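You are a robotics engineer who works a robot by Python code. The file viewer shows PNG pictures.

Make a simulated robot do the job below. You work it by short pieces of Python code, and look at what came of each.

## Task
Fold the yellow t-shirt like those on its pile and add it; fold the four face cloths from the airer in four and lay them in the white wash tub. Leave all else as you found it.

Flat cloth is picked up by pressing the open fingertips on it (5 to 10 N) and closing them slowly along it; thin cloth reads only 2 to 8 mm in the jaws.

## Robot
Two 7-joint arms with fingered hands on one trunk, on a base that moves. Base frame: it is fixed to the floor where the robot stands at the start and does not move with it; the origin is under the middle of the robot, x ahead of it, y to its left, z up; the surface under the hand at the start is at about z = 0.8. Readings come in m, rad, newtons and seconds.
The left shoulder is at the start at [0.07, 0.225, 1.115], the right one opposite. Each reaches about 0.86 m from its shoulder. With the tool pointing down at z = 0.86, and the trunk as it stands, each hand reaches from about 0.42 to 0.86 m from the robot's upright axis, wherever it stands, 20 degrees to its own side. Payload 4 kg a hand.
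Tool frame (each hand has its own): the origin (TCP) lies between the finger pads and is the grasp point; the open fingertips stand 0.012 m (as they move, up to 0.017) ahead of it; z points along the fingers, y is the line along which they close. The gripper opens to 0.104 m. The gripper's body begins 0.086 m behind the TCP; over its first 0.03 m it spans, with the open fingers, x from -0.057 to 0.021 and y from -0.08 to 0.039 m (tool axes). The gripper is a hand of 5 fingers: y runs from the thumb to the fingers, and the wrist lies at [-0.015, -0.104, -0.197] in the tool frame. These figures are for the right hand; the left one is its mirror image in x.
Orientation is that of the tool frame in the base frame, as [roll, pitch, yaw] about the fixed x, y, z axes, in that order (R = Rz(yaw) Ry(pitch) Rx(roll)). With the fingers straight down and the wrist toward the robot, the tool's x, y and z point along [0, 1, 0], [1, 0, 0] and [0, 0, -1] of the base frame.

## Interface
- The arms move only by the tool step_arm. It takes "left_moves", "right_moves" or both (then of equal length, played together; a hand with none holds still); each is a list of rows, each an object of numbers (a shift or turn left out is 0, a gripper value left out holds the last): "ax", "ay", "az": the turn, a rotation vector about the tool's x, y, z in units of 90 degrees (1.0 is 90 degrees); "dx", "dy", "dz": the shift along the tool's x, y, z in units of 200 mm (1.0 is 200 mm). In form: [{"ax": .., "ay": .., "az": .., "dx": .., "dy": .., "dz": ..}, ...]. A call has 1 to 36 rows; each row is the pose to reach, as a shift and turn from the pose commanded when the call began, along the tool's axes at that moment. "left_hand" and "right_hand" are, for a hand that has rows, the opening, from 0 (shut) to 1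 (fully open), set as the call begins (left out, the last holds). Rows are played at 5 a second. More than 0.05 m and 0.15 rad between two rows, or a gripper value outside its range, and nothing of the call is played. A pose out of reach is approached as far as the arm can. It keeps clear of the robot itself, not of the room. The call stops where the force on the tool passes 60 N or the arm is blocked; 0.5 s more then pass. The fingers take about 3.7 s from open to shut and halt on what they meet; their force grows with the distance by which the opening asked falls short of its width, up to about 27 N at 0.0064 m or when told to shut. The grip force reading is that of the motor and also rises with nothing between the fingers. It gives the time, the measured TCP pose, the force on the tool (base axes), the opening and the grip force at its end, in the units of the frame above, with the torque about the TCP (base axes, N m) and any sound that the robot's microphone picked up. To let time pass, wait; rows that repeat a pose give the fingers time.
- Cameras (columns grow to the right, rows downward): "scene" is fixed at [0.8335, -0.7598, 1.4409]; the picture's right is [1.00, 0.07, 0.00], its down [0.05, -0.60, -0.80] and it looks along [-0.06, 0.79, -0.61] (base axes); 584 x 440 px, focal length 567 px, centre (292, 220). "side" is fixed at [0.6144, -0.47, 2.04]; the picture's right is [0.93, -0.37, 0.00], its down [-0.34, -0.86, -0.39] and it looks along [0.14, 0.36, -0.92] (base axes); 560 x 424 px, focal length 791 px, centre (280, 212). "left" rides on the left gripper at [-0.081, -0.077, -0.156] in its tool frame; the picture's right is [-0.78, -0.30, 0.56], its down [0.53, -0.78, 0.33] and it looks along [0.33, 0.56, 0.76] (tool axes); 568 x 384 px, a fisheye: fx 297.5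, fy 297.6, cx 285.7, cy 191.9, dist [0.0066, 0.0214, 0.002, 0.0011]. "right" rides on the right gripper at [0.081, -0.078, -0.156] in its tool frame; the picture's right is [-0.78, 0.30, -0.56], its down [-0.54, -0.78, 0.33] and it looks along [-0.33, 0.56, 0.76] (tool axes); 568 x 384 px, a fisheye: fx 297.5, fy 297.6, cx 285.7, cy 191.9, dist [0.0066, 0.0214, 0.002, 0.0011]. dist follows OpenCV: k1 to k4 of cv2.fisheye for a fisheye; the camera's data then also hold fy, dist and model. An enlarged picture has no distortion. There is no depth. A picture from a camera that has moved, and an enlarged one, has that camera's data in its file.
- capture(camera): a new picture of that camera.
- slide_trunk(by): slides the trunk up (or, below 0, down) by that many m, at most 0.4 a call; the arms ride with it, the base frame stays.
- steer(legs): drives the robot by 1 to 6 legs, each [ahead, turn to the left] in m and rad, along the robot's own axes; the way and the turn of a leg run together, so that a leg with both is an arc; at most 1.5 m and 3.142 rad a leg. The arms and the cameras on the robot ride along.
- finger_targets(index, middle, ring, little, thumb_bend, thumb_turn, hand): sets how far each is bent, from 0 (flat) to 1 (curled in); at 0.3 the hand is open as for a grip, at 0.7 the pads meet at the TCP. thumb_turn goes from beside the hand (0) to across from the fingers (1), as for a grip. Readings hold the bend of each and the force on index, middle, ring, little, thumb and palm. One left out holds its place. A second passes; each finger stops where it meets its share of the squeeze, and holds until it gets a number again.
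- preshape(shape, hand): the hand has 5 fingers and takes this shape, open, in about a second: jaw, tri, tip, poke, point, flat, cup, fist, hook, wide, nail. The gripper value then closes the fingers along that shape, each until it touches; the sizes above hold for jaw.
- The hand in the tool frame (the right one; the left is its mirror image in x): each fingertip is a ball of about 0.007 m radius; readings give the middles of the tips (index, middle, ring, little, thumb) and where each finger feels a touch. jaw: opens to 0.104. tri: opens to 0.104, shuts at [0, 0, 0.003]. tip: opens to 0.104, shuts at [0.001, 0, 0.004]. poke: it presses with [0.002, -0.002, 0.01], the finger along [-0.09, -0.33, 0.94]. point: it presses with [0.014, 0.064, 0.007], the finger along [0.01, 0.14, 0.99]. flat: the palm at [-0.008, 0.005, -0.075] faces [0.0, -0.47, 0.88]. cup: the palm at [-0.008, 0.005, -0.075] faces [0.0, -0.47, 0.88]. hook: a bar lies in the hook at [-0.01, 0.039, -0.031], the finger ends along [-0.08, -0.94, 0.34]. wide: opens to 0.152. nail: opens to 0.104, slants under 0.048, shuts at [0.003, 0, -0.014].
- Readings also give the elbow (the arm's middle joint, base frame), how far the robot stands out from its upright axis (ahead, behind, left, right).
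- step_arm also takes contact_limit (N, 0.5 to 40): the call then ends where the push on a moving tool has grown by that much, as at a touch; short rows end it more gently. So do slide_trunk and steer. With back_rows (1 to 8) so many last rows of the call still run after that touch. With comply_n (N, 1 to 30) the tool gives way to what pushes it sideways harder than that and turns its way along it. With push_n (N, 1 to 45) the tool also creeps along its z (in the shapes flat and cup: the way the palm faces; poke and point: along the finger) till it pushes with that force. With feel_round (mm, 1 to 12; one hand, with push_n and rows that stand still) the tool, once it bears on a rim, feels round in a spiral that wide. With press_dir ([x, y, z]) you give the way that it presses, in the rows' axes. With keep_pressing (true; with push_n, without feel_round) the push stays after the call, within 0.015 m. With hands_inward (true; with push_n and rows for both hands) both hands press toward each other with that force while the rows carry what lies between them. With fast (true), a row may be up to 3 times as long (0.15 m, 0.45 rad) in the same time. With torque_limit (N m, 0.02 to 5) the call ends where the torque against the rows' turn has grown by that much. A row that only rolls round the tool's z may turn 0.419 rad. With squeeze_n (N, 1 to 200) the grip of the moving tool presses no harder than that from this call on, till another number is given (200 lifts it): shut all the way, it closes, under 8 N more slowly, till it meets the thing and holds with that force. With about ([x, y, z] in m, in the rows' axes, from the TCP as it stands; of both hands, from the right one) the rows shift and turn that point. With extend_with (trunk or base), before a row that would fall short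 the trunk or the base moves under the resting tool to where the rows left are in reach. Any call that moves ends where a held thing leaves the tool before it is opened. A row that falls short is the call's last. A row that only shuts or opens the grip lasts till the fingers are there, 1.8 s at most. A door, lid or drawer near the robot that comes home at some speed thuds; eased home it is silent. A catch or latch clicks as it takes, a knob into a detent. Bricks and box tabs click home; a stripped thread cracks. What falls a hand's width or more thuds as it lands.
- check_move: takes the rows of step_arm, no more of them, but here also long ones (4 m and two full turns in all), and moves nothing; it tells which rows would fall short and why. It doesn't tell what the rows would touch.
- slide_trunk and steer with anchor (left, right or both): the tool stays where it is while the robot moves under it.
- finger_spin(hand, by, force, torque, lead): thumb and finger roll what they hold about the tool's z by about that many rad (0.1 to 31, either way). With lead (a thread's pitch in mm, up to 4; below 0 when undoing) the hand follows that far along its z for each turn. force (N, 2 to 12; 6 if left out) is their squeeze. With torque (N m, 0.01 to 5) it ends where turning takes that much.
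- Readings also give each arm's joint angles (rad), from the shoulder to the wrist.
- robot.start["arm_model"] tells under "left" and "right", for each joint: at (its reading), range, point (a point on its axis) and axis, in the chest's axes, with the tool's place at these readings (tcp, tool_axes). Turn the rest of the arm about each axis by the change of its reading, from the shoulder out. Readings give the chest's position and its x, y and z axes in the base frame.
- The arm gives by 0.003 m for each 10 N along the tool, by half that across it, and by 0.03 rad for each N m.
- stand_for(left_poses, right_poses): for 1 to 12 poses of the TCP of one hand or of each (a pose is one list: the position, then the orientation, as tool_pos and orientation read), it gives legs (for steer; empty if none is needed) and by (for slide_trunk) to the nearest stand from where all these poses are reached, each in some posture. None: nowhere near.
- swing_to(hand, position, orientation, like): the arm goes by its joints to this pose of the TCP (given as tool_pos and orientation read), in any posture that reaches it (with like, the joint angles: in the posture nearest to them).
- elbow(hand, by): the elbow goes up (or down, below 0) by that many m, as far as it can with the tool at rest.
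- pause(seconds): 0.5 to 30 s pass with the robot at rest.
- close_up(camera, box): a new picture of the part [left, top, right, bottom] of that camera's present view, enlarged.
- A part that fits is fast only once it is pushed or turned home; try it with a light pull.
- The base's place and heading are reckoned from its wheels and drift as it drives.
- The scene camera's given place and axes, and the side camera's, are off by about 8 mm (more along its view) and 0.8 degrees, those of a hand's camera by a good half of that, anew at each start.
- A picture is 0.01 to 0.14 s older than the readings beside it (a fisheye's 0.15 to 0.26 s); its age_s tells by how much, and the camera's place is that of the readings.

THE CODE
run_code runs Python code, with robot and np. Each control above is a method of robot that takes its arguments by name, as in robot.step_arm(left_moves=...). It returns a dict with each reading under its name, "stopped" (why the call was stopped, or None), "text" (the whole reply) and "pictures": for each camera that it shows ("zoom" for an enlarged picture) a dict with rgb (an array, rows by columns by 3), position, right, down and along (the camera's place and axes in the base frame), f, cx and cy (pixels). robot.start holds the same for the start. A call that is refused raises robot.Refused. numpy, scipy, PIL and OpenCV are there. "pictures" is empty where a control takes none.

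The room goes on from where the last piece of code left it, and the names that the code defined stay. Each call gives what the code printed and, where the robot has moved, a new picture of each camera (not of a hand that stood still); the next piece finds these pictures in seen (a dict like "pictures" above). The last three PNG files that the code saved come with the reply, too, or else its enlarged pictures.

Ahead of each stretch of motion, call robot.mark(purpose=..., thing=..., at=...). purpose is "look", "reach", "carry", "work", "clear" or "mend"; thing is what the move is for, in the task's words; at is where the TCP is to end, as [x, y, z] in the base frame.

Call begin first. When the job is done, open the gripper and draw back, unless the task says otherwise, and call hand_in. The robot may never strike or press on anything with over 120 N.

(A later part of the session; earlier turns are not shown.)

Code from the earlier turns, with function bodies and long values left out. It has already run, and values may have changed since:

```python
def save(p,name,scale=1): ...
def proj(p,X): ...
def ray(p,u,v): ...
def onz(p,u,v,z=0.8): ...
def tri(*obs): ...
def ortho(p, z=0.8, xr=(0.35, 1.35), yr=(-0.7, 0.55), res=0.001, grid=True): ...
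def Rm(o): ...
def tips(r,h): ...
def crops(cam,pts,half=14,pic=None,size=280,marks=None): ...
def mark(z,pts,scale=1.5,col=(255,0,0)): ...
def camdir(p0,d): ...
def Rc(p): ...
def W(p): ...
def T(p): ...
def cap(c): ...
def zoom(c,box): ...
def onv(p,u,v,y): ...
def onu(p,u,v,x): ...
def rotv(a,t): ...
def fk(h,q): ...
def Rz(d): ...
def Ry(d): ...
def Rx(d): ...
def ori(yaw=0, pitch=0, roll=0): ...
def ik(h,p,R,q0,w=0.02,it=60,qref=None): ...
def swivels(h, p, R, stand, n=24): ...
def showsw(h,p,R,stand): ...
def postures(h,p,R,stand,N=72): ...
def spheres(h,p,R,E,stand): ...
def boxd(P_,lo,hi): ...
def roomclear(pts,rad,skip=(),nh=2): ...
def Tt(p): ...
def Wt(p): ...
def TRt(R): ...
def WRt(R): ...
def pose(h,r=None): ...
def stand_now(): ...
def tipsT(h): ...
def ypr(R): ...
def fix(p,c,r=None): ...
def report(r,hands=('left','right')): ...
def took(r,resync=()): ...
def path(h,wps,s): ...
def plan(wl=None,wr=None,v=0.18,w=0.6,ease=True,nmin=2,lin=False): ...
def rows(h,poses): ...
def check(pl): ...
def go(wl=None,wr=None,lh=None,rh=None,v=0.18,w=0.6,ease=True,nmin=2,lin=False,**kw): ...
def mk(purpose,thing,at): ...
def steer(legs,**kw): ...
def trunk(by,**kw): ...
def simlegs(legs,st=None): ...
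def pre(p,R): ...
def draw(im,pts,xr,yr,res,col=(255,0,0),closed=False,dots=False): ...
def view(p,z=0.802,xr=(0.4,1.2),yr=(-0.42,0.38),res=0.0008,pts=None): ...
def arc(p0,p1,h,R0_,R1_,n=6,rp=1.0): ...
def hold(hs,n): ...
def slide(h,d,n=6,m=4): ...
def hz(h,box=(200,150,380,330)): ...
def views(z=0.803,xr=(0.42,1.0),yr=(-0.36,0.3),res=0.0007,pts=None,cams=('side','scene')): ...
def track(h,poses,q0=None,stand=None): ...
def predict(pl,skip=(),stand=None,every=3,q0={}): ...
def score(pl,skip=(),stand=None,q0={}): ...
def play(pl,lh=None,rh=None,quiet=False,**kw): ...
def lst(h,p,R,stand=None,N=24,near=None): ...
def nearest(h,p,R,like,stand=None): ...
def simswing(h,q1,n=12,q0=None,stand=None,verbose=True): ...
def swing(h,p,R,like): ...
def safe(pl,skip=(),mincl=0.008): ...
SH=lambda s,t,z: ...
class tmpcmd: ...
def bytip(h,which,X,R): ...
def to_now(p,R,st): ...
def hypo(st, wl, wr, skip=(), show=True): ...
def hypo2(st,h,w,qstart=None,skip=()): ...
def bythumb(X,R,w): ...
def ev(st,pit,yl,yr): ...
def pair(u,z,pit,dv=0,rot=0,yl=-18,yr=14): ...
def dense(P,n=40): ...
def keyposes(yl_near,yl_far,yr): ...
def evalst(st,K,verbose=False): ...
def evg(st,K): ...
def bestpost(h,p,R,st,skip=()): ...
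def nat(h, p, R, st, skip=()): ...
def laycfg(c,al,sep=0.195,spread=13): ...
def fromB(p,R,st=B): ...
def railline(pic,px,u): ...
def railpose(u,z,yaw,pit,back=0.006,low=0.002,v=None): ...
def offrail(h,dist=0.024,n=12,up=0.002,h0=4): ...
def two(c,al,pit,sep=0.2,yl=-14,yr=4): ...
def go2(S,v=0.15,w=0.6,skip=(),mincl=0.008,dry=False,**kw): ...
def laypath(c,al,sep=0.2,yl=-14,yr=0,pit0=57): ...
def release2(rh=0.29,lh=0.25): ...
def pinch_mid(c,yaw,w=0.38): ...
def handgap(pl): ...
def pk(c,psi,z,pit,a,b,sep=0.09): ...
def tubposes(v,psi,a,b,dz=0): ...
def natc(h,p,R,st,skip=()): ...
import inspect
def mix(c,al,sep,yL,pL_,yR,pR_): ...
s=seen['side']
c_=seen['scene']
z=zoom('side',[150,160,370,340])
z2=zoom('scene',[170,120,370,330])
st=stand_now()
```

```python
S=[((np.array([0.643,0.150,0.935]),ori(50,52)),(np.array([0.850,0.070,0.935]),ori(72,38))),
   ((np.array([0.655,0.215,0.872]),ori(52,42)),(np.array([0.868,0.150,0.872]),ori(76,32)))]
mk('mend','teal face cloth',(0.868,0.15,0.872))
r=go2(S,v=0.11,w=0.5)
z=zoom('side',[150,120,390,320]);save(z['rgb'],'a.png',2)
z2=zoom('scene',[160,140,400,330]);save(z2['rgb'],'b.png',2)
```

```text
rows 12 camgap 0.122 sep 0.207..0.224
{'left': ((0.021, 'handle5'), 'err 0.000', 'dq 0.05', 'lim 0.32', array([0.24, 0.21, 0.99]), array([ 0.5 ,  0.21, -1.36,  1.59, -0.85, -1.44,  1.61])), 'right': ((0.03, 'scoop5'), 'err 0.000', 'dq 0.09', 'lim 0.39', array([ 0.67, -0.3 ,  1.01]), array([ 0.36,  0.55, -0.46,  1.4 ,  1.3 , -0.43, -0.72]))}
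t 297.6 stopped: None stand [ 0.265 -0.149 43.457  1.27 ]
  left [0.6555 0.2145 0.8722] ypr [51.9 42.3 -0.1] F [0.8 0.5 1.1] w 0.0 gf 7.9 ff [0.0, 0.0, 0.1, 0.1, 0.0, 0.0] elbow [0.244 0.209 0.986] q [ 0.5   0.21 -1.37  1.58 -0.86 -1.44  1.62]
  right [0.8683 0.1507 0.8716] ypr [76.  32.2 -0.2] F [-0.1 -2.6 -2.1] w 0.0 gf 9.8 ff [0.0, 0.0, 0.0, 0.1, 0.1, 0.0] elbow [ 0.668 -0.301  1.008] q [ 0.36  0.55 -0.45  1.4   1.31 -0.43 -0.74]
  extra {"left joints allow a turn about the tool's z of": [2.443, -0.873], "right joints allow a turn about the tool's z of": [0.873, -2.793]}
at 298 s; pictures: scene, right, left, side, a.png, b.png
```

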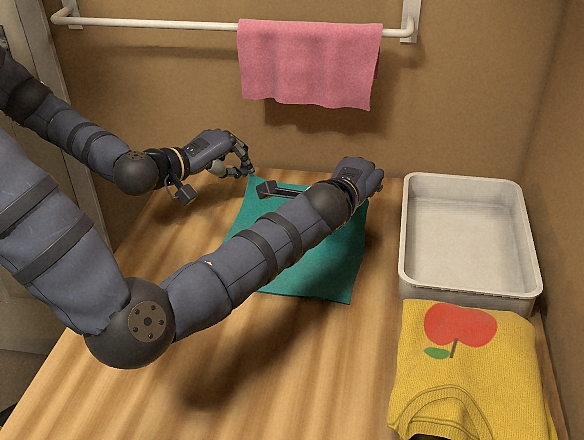

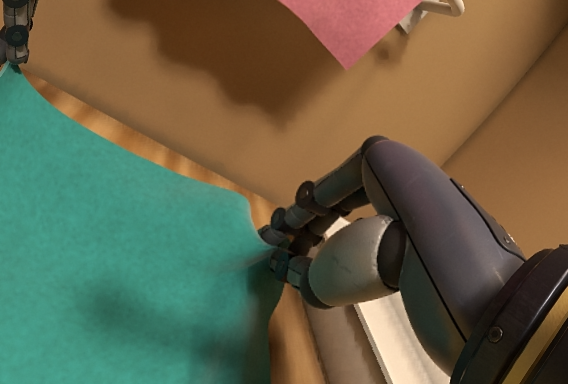

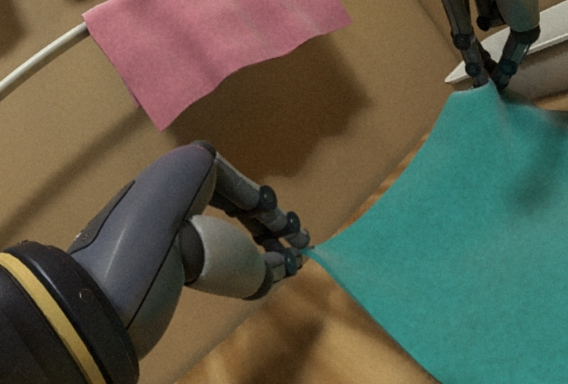

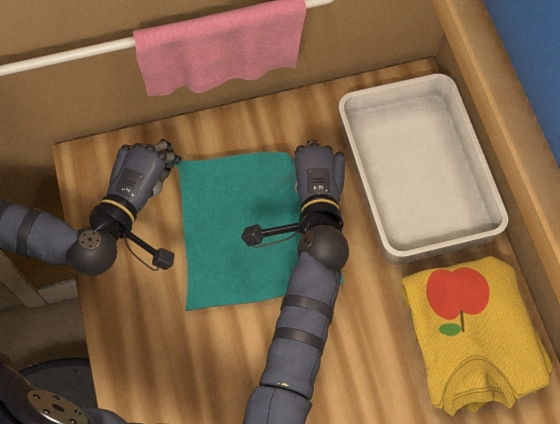

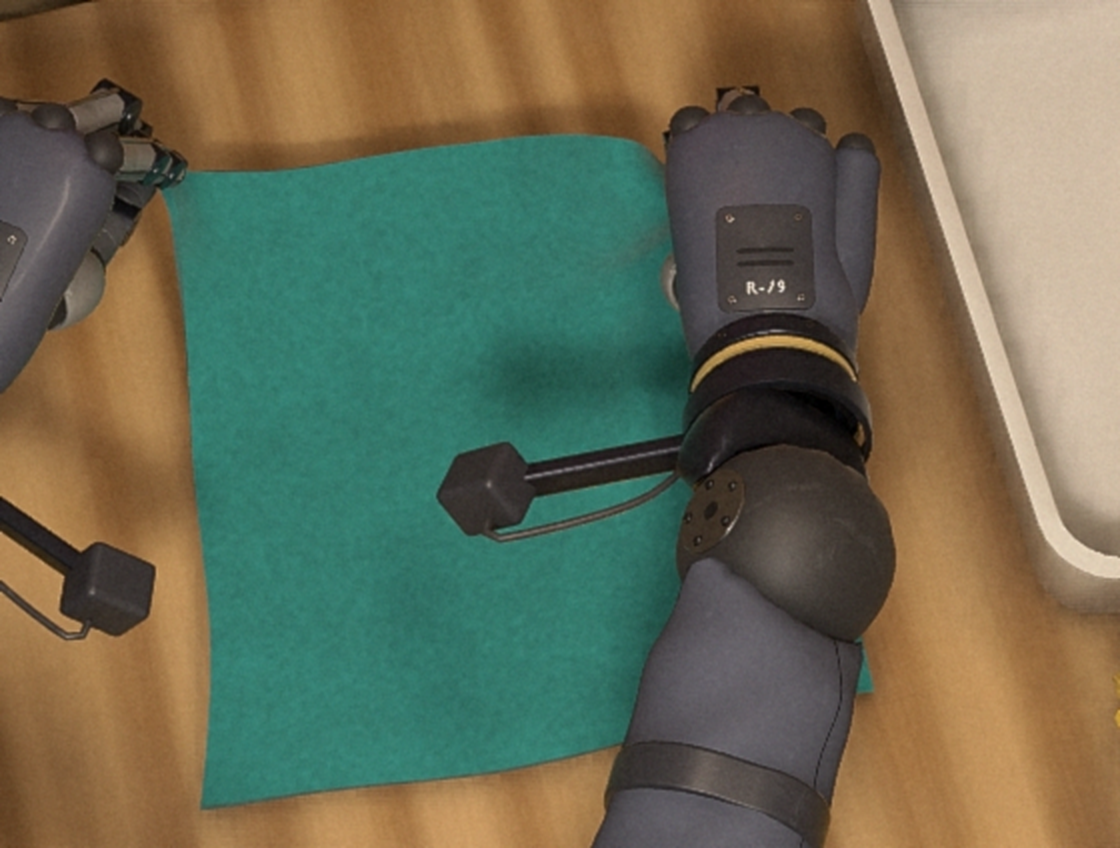

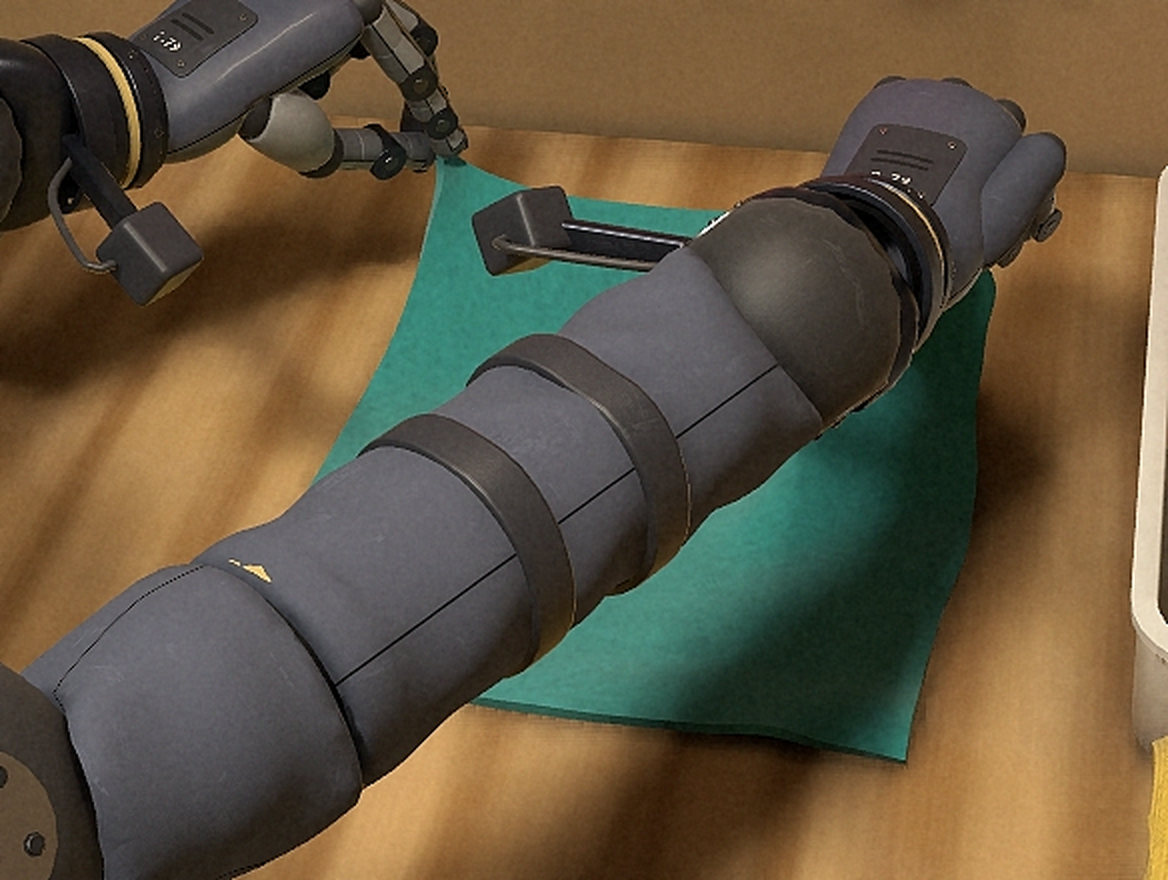

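```python
A=onz(z,202/2,809/2,0.804);B=tri((z,873/2,691/2),(z2,906/2,762/2))[0];print(A,B,np.linalg.norm(A-B))
ax=(B-A);ax[2]=0;ax/=np.linalg.norm(ax);n=np.array([-ax[1],ax[0],0]);print(np.degrees(np.arctan2(ax[1],ax[0])))
A0=A*[1,1,0]+ax*0.006;B0=B*[1,1,0]-ax*0.024
S=[((A0+n*s+[0,0,zz],ori(yl,pl_)),(B0+n*(s+0.010)+[0,0,zz],ori(yr,pr))) for s,zz,yl,pl_,yr,pr in[(0.16,0.903,49,42,75,34),(0.10,0.90,45,42,73,38),(0.04,0.865,41,42,71,42),(0.002,0.826,38,42,70,44)]]
go2(S,v=0.11,dry=True)
```

```text
[ 0.61663288 -0.01812586  0.804     ] [ 0.87581378 -0.03900883  0.80298881] 0.26002281493308504
-4.606538336450984
rows 14 camgap 0.139 sep 0.223..0.231
left 2 [0.643 0.179 0.894] elbow [0.24 0.2  0.98] q [ 0.48  0.2  -1.4   1.7  -0.87 -1.52  1.54] err 0.0 0.0 (0.026, 'handle5')
left 5 [0.633 0.113 0.902] elbow [0.25 0.17 0.97] q [ 0.43  0.13 -1.48  1.75 -0.94 -1.59  1.49] err 0.0 0.0 (0.053, 'handle5')
left 8 [0.628 0.048 0.886] elbow [0.25 0.14 0.96] q [ 0.37  0.05 -1.57  1.68 -1.01 -1.6   1.52] err 0.0 0.0 (0.086, 'handle5')
left 11 [ 0.624 -0.005  0.84 ] elbow [0.25 0.11 0.96] q [ 0.31 -0.03 -1.66  1.51 -1.07 -1.56  1.63] err 0.0 0.0 (0.062, 'table14')
left 13 [ 0.623 -0.017  0.826] elbow [0.25 0.1  0.96] q [ 0.3  -0.05 -1.68  1.45 -1.08 -1.54  1.67] err 0.0 0.0 (0.048, 'table14')
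right 2 [0.867 0.145 0.894] elbow [ 0.67 -0.31  1.01] q [ 0.34  0.57 -0.42  1.48  1.24 -0.45 -0.63] err 0.0 0.0 (0.076, 'counter5')
right 5 [0.864 0.109 0.902] elbow [ 0.66 -0.35  1.01] q [ 0.22  0.65 -0.37  1.59  1.32 -0.38 -0.67] err 0.0 0.0 (0.059, 'counter5')
right 8 [0.858 0.04  0.886] elbow [ 0.62 -0.4   1.01] q [-0.03  0.68 -0.18  1.65  1.77 -0.34 -1.16] err 0.0 0.0 (0.039, 'scoop5')
right 11 [ 0.854 -0.013  0.84 ] elbow [ 0.55 -0.4   0.98] q [-0.18  0.48  0.09  1.54  2.   -0.55 -1.6 ] err 0.0 0.0 (0.015, 'counter6')
right 13 [ 0.853 -0.025  0.826] elbow [ 0.54 -0.39  0.97] q [-0.19  0.44  0.13  1.5   2.04 -0.61 -1.69] err 0.0 0.0 (0.01, 'counter6')
every row is in reach
at 298 s; pictures: scene, side
```

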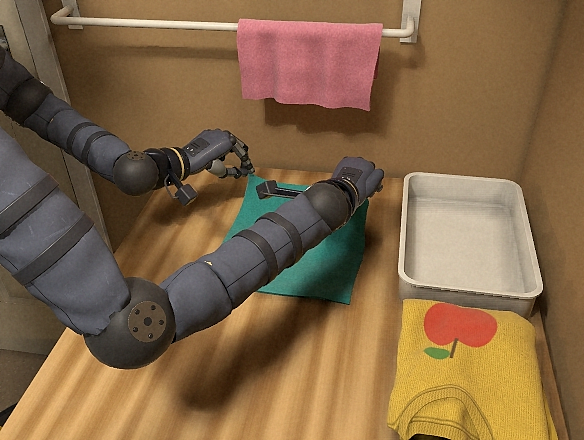

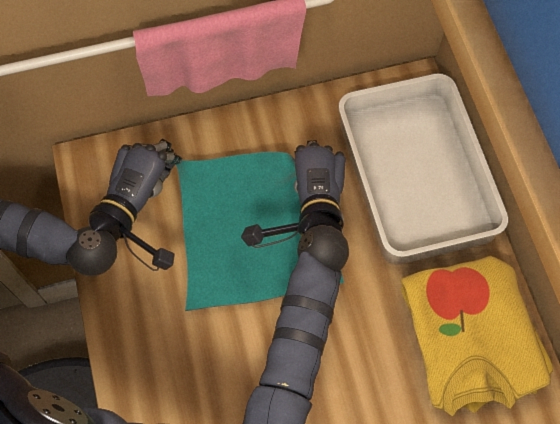

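```python
S=[((A0+n*s+[0,0,zz],ori(yl,pl_)),(B0+n*(s+0.010)+[0,0,zz],ori(yr,pr))) for s,zz,yl,pl_,yr,pr in[(0.16,0.903,49,42,74,32),(0.10,0.90,45,42,70,32),(0.04,0.865,41,42,66,32),(0.002,0.826,38,42,63,32)]]
mk('work','teal face cloth',S[-1][1][0])
r=go2(S,v=0.11)
z=zoom('side',[150,160,390,360]);save(z['rgb'],'a.png',2)
z2=zoom('scene',[160,160,400,340]);save(z2['rgb'],'b.png',2)
```

```text
rows 14 camgap 0.139 sep 0.223..0.231
{'left': ((0.021, 'handle5'), 'err 0.000', 'dq 0.07', 'lim 0.36', array([0.25, 0.1 , 0.96]), array([ 0.3 , -0.05, -1.68,  1.45, -1.08, -1.54,  1.67])), 'right': ((0.033, 'scoop5'), 'err 0.000', 'dq 0.09', 'lim 0.77', array([ 0.63, -0.45,  1.05]), array([-0.16,  0.85, -0.32,  1.68,  1.26, -0.06, -0.51]))}
t 300.8 stopped: None stand [ 0.265 -0.148 43.457  1.269]
  left [ 0.6232 -0.0174  0.8256] ypr [37.9 42.3 -0.1] F [-0.5  2.5  2.6] w 0.0 gf 8.2 ff [0.0, 0.1, 0.0, 0.0, 0.0, 0.1] elbow [0.243 0.093 0.951] q [ 0.25 -0.04 -1.64  1.44 -1.14 -1.5   1.66]
  right [ 0.854  -0.0255  0.8261] ypr [63.3 31.9 -0.5] F [-1.7 -1.1  0.3] w 0.0 gf 9.7 ff [0.0, 0.1, 0.0, 0.1, 0.0, 0.0] elbow [ 0.628 -0.452  1.048] q [-0.16  0.86 -0.32  1.68  1.25 -0.06 -0.5 ]
  extra {"left joints allow a turn about the tool's z of": [2.618, -0.175], "right joints allow a turn about the tool's z of": [0.698, 0.0]}
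at 301 s; pictures: scene, right, left, side, a.png, b.png
```

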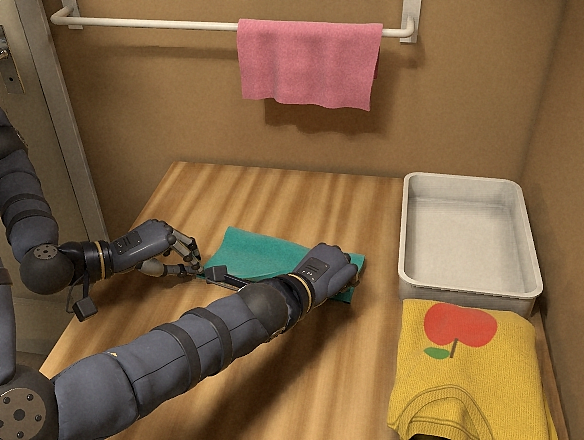

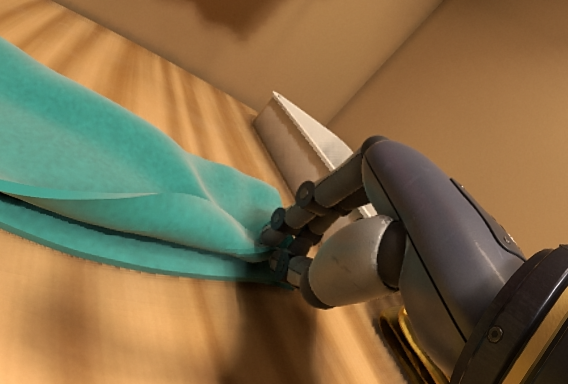

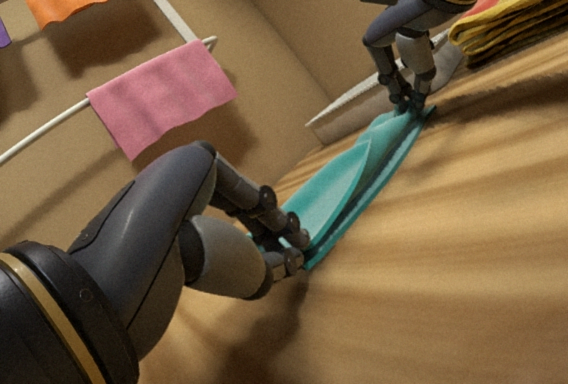

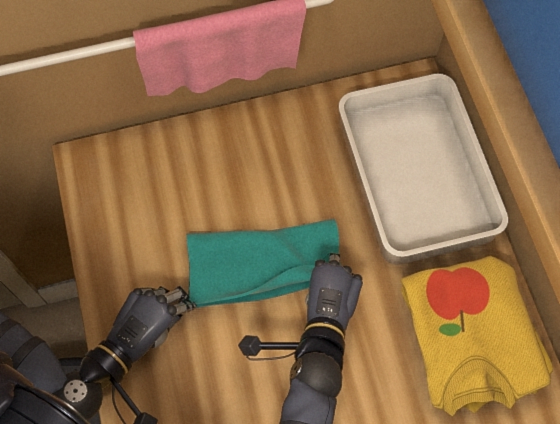

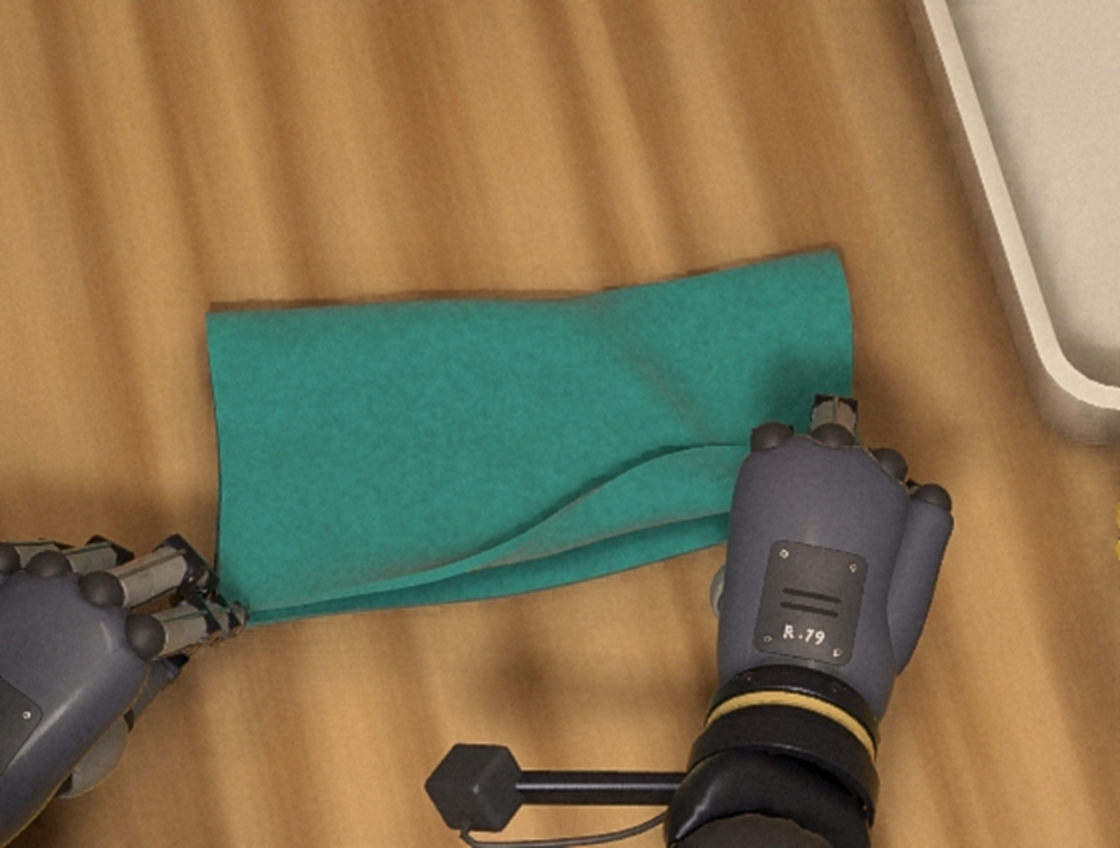

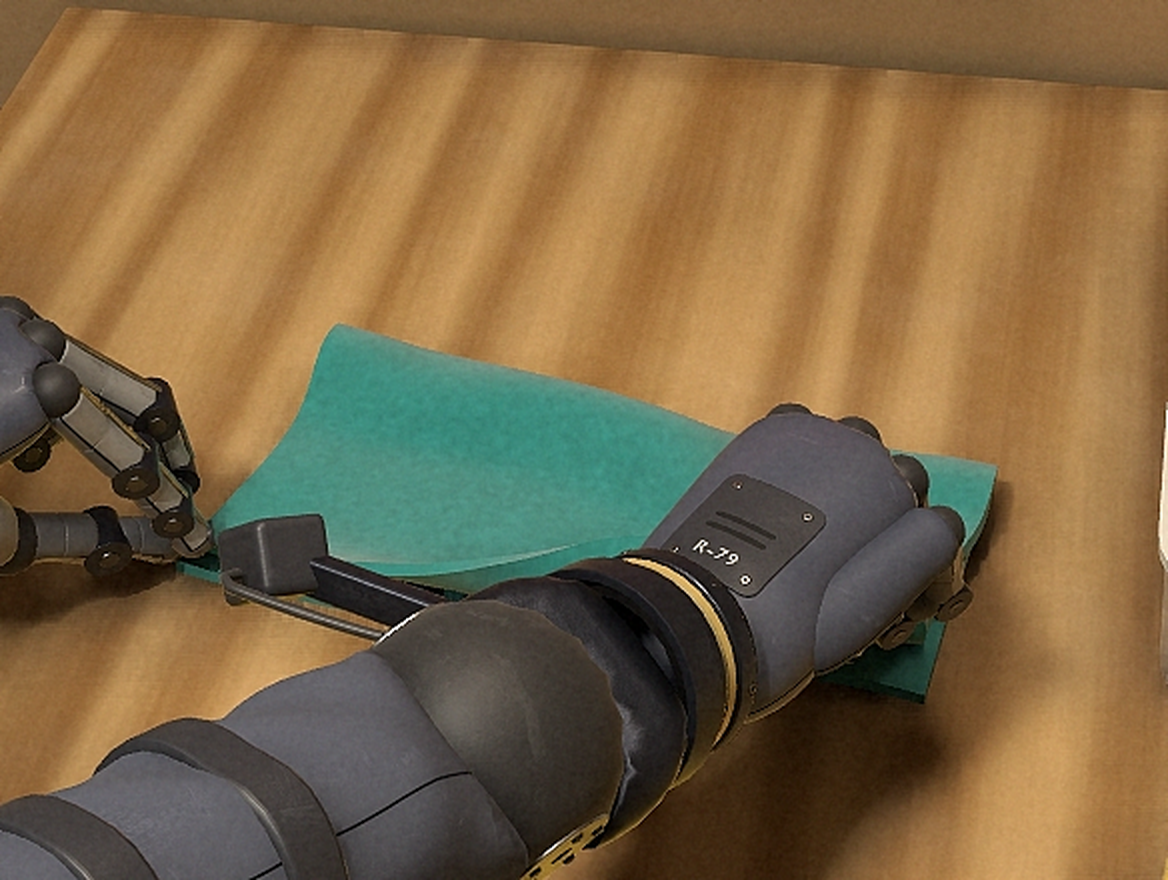

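```python
mk('clear','teal face cloth',(0.85,-0.04,0.87))
release2(rh=0.33,lh=0.25)
pL,RL_=pose('left');pR,RR_=pose('right')
r=go([(pL+np.array([-0.022,-0.006,0.04]),RL_)],[(pR+np.array([0.0,-0.016,0.05]),ori(56,22))],v=0.10)
z=zoom('side',[150,160,390,360]);save(z['rgb'],'a.png',2)
z2=zoom('scene',[160,160,400,340]);save(z2['rgb'],'b.png',2)
```

```text
t 303.1 stopped: None stand [ 0.265 -0.149 43.457  1.27 ]
  left [ 0.6056 -0.019   0.8705] ypr [37.9 42.2 -0.1] F [-1.   2.1  1.1] w 0.0253 gf 0.0 ff [0.0, 0.0, 0.0, 0.1, 0.1, 0.0] elbow [0.231 0.102 0.949] q [ 0.24  0.   -1.63  1.64 -1.14 -1.56  1.52]
  right [ 0.8583 -0.0334  0.8803] ypr [56.3 22.  -0.2] F [-1.4 -1.7 -2.6] w 0.0355 gf 0.1 ff [0.0, 0.0, 0.0, 0.0, 0.0, 0.1] elbow [ 0.567 -0.412  0.99 ] q [-0.18  0.55  0.09  1.92  0.71 -0.72 -0.18]
  extra {"left joints allow a turn about the tool's z of": [2.967, -0.349], "right joints allow a turn about the tool's z of": [0.873, -3.665]}
at 303 s; pictures: scene, right, left, side, a.png, b.png
```

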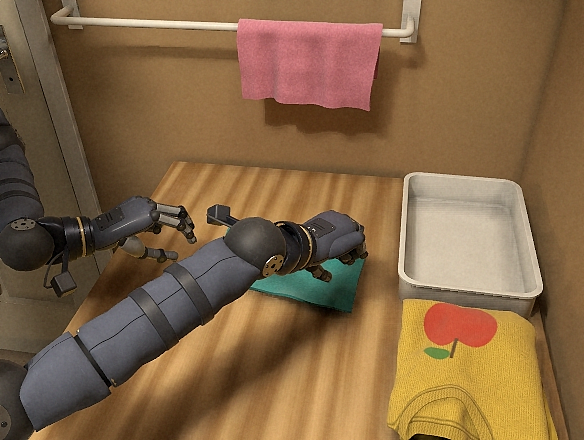

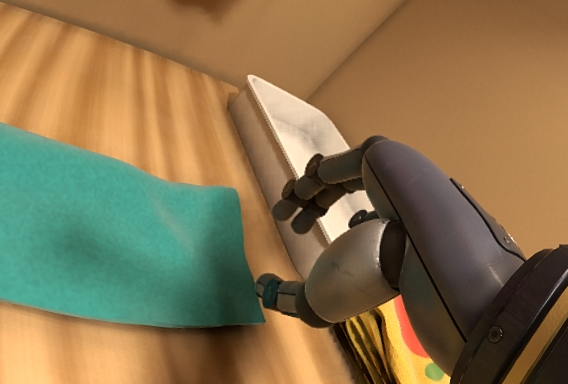

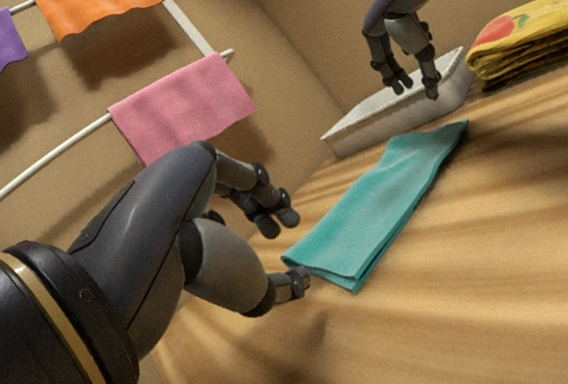

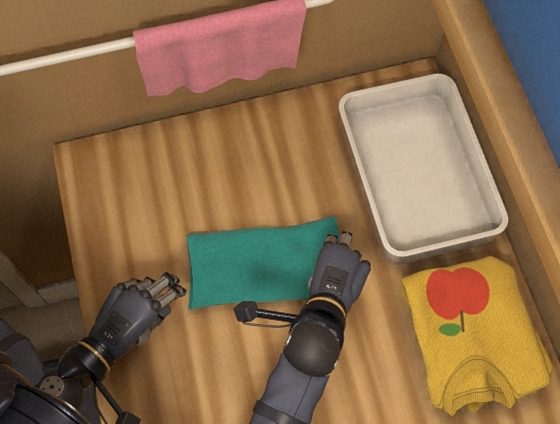

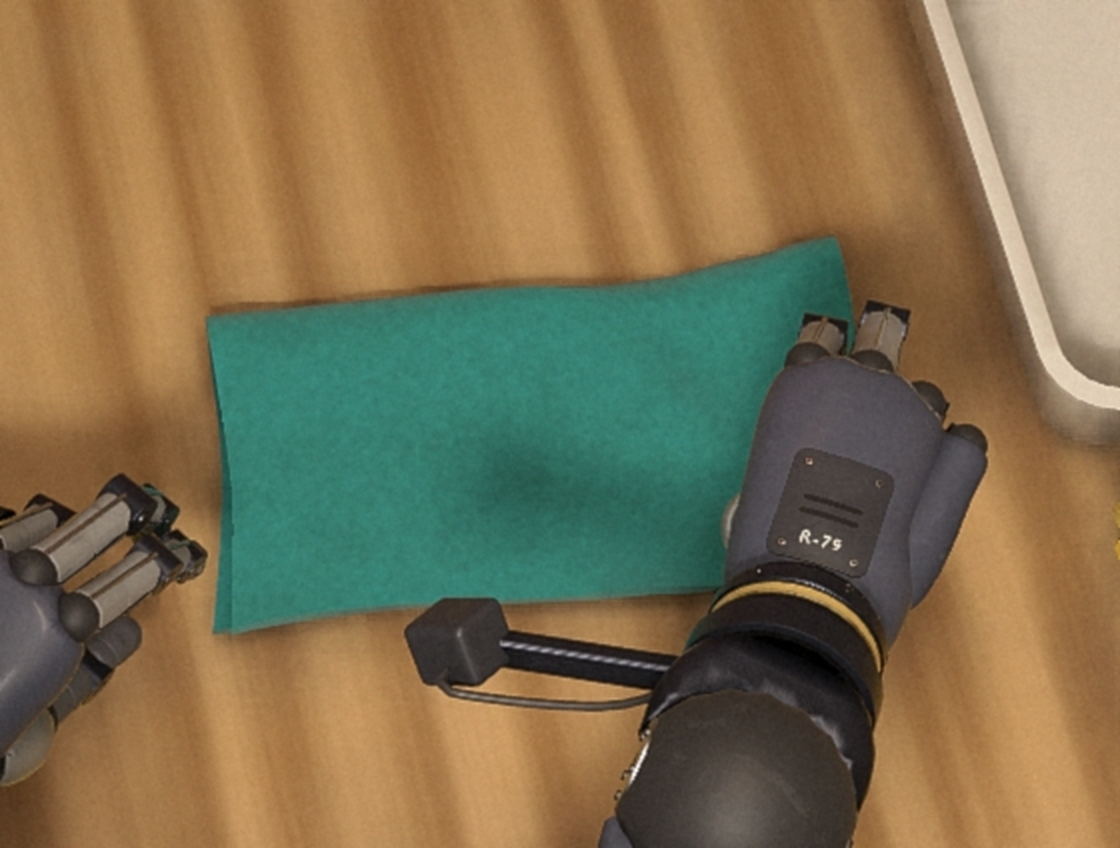

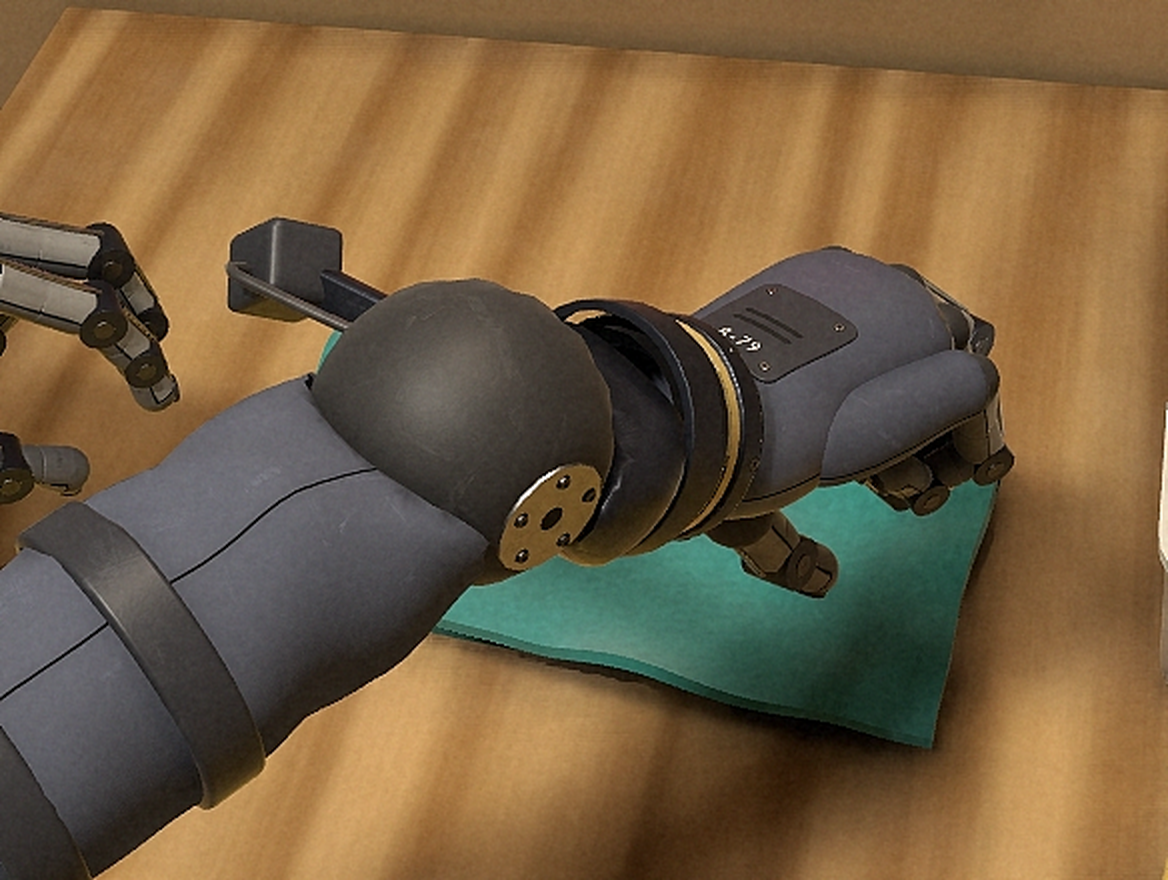

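```python
print('topR',onz(z2,932/2,745/2,0.806),'mid',onz(z2,600/2,660/2,0.81))
print('near end: bottom',onz(z,214/2,633/2,0.804),'top',onz(z,232/2,632/2,0.808),'fold',onz(z,208/2,316/2,0.81),'far fold',onz(z,836/2,238/2,0.81),'mid fold',onz(z,600/2,286/2,0.81),onz(z,600/2,598/2,0.808))
zl=zoom('left',[260,90,490,310]);save(zl['rgb'],'a.png',2)
zr=zoom('right',[60,140,320,350]);save(zr['rgb'],'b.png',2)
```

```text
topR [ 0.88080463 -0.05848391  0.806     ] mid [ 0.77162459 -0.04158527  0.81      ]
near end: bottom [ 0.62155494 -0.01686221  0.804     ] top [ 0.6283318  -0.01949393  0.808     ] fold [0.6474058  0.10728907 0.81      ] far fold [0.89454053 0.07515445 0.81      ] mid fold [0.79896305 0.07963472 0.81      ] [ 0.76583266 -0.0427743   0.808     ]
at 303 s; pictures: a.png, b.png
```

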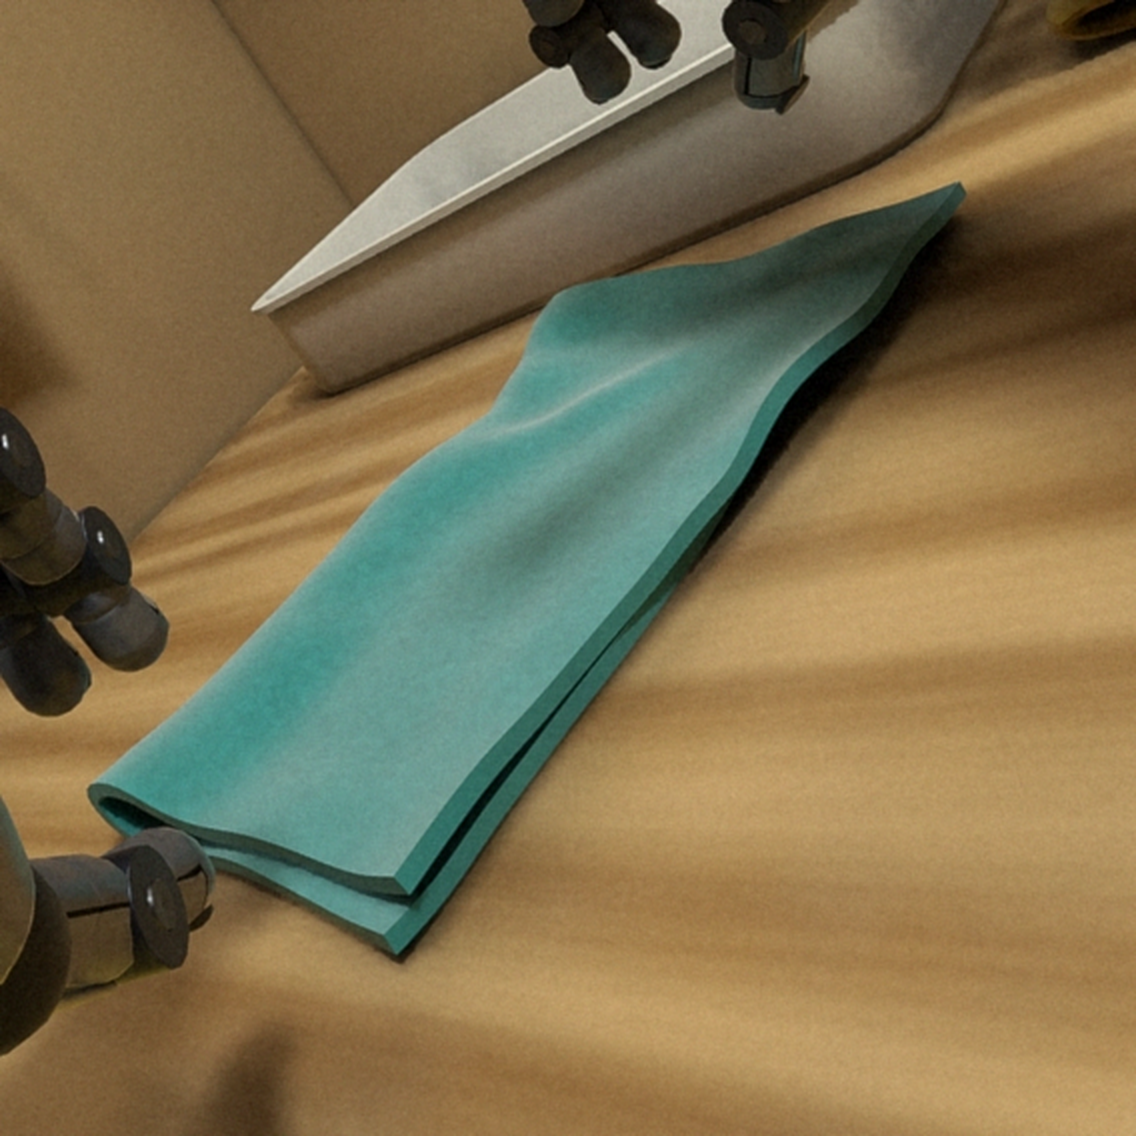

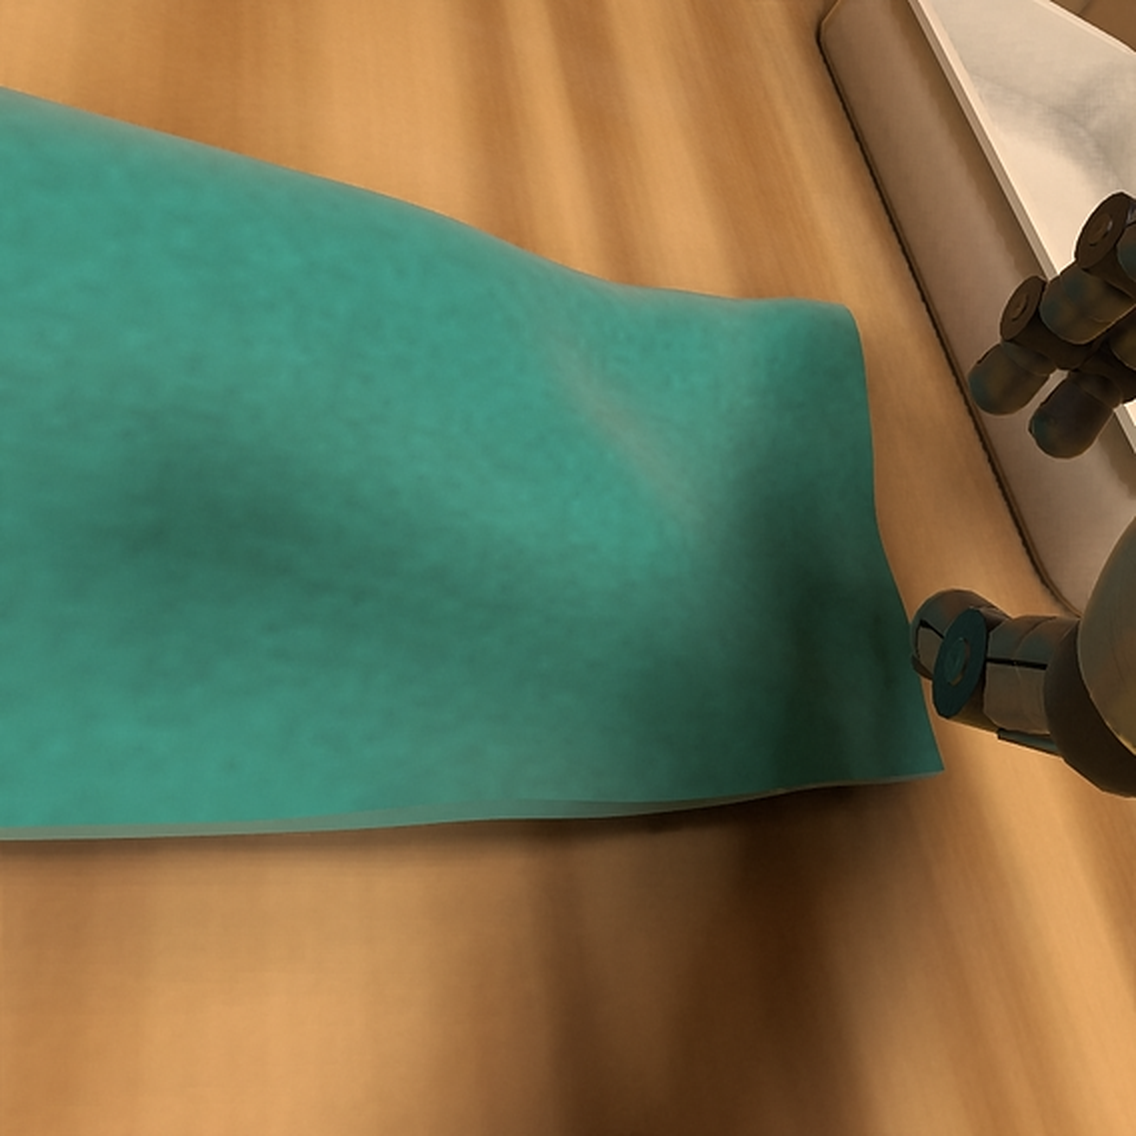

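```python
N0=np.array([0.635,0.045,0]);F0=np.array([0.887,0.015,0]);d=(F0-N0)/np.linalg.norm(F0-N0);psi=np.degrees(np.arctan2(d[1],d[0]));print(psi)
P=F0-d*0.028
for pk_ in [((0.46,0.21,0.93),40,45),((0.48,0.22,0.95),35,55),((0.45,0.22,0.90),45,40),((0.47,0.2,1.0),35,70)]:
    wl=[(np.array([0.54,0.08,0.90]),ori(38,44)),(np.array(pk_[0]),ori(pk_[1],pk_[2]))]
    wr=[(np.array([0.865,0.0,0.885]),ori(25,10)),(P+[0,0,0.85],ori(psi+3,2))]
    pl=plan(wl,wr,v=0.18,w=0.7)
    print(pk_,handgap(pl),score(pl),robot.check_move(left_moves=rows('left',pl['left']),right_moves=rows('right',pl['right']))['text'].split('\n')[0])
    E=N0+d*0.028
    for pit in (10,25):
        print('   gap at end',pit,handgap({'left':[pl['left'][-1]],'right':[(E+[0,0,0.83],ori(psi+3,pit))]}),natc('right',E+[0,0,0.83],ori(psi+3,pit),stand_now(),skip=('table',)))
```

```text
-6.788974574438791
((0.46, 0.21, 0.93), 40, 45) 0.115 {'left': ((-0.055, 'handle5'), 'err 0.000', 'dq 0.12', 'lim 0.23', array([0.06, 0.29, 1.05]), array([ 0.36,  0.85, -1.56,  2.29, -1.07, -1.44,  1.67])), 'right': ((0.011, 'counter5'), 'err 0.000', 'dq 0.20', 'lim 0.29', array([ 0.51, -0.18,  0.95]), array([ 0.23, -0.11,  0.07,  1.71, -0.57, -1.4 ,  0.69]))} every row is in reach
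   gap at end 10 0.07 (np.float64(0.36), (0.119, 'counter5'), array([ 0.46, -0.26,  0.94]), array([-0.1, -0. , -0.6,  1.9, -0.9, -1.6,  1.3]))
   gap at end 25 0.03 (np.float64(0.36), (0.104, 'counter5'), array([ 0.47, -0.27,  0.94]), array([-0.1,  0. , -0.8,  1.8, -1.1, -1.6,  1.4]))
((0.48, 0.22, 0.95), 35, 55) 0.116 {'left': ((-0.055, 'handle5'), 'err 0.000', 'dq 0.12', 'lim 0.30', array([0.06, 0.3 , 1.06]), array([ 0.43,  0.87, -1.6 ,  2.22, -1.24, -1.37,  1.8 ])), 'right': ((0.011, 'counter5'), 'err 0.000', 'dq 0.21', 'lim 0.29', array([ 0.51, -0.18,  0.95]), array([ 0.23, -0.11,  0.07,  1.71, -0.57, -1.4 ,  0.69]))} every row is in reach
   gap at end 10 0.073 (np.float64(0.36), (0.119, 'counter5'), array([ 0.46, -0.26,  0.94]), array([-0.1, -0. , -0.6,  1.9, -0.9, -1.6,  1.3]))
   gap at end 25 0.03 (np.float64(0.36), (0.104, 'counter5'), array([ 0.47, -0.27,  0.94]), array([-0.1,  0. , -0.8,  1.8, -1.1, -1.6,  1.4]))
((0.45, 0.22, 0.9), 45, 40) 0.115 {'left': ((-0.055, 'handle5'), 'err 0.000', 'dq 0.11', 'lim 0.27', array([0.06, 0.28, 1.04]), array([ 0.32,  0.82, -1.51,  2.24, -0.99, -1.48,  1.68])), 'right': ((0.011, 'counter5'), 'err 0.000', 'dq 0.21', 'lim 0.29', array([ 0.51, -0.18,  0.95]), array([ 0.23, -0.11,  0.07,  1.71, -0.57, -1.4 ,  0.69]))} every row is in reach
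   gap at end 10 0.065 (np.float64(0.36), (0.119, 'counter5'), array([ 0.46, -0.26,  0.94]), array([-0.1, -0. , -0.6,  1.9, -0.9, -1.6,  1.3]))
   gap at end 25 0.019 (np.float64(0.36), (0.104, 'counter5'), array([ 0.47, -0.27,  0.94]), array([-0.1,  0. , -0.8,  1.8, -1.1, -1.6,  1.4]))
((0.47, 0.2, 1.0), 35, 70) 0.116 {'left': ((-0.055, 'handle5'), 'err 0.000', 'dq 0.11', 'lim 0.30', array([0.07, 0.3 , 1.05]), array([ 0.43,  0.84, -1.68,  2.21, -1.54, -1.5 ,  1.82])), 'right': ((0.011, 'counter5'), 'err 0.000', 'dq 0.21', 'lim 0.29', array([ 0.51, -0.18,  0.95]), array([ 0.23, -0.11,  0.07,  1.71, -0.57, -1.4 ,  0.69]))} every row is in reach
   gap at end 10 0.081 (np.float64(0.36), (0.119, 'counter5'), array([ 0.46, -0.26,  0.94]), array([-0.1, -0. , -0.6,  1.9, -0.9, -1.6,  1.3]))
   gap at end 25 0.04 (np.float64(0.36), (0.104, 'counter5'), array([ 0.47, -0.27,  0.94]), array([-0.1,  0. , -0.8,  1.8, -1.1, -1.6,  1.4]))
at 303 s; pictures: scene, side
```

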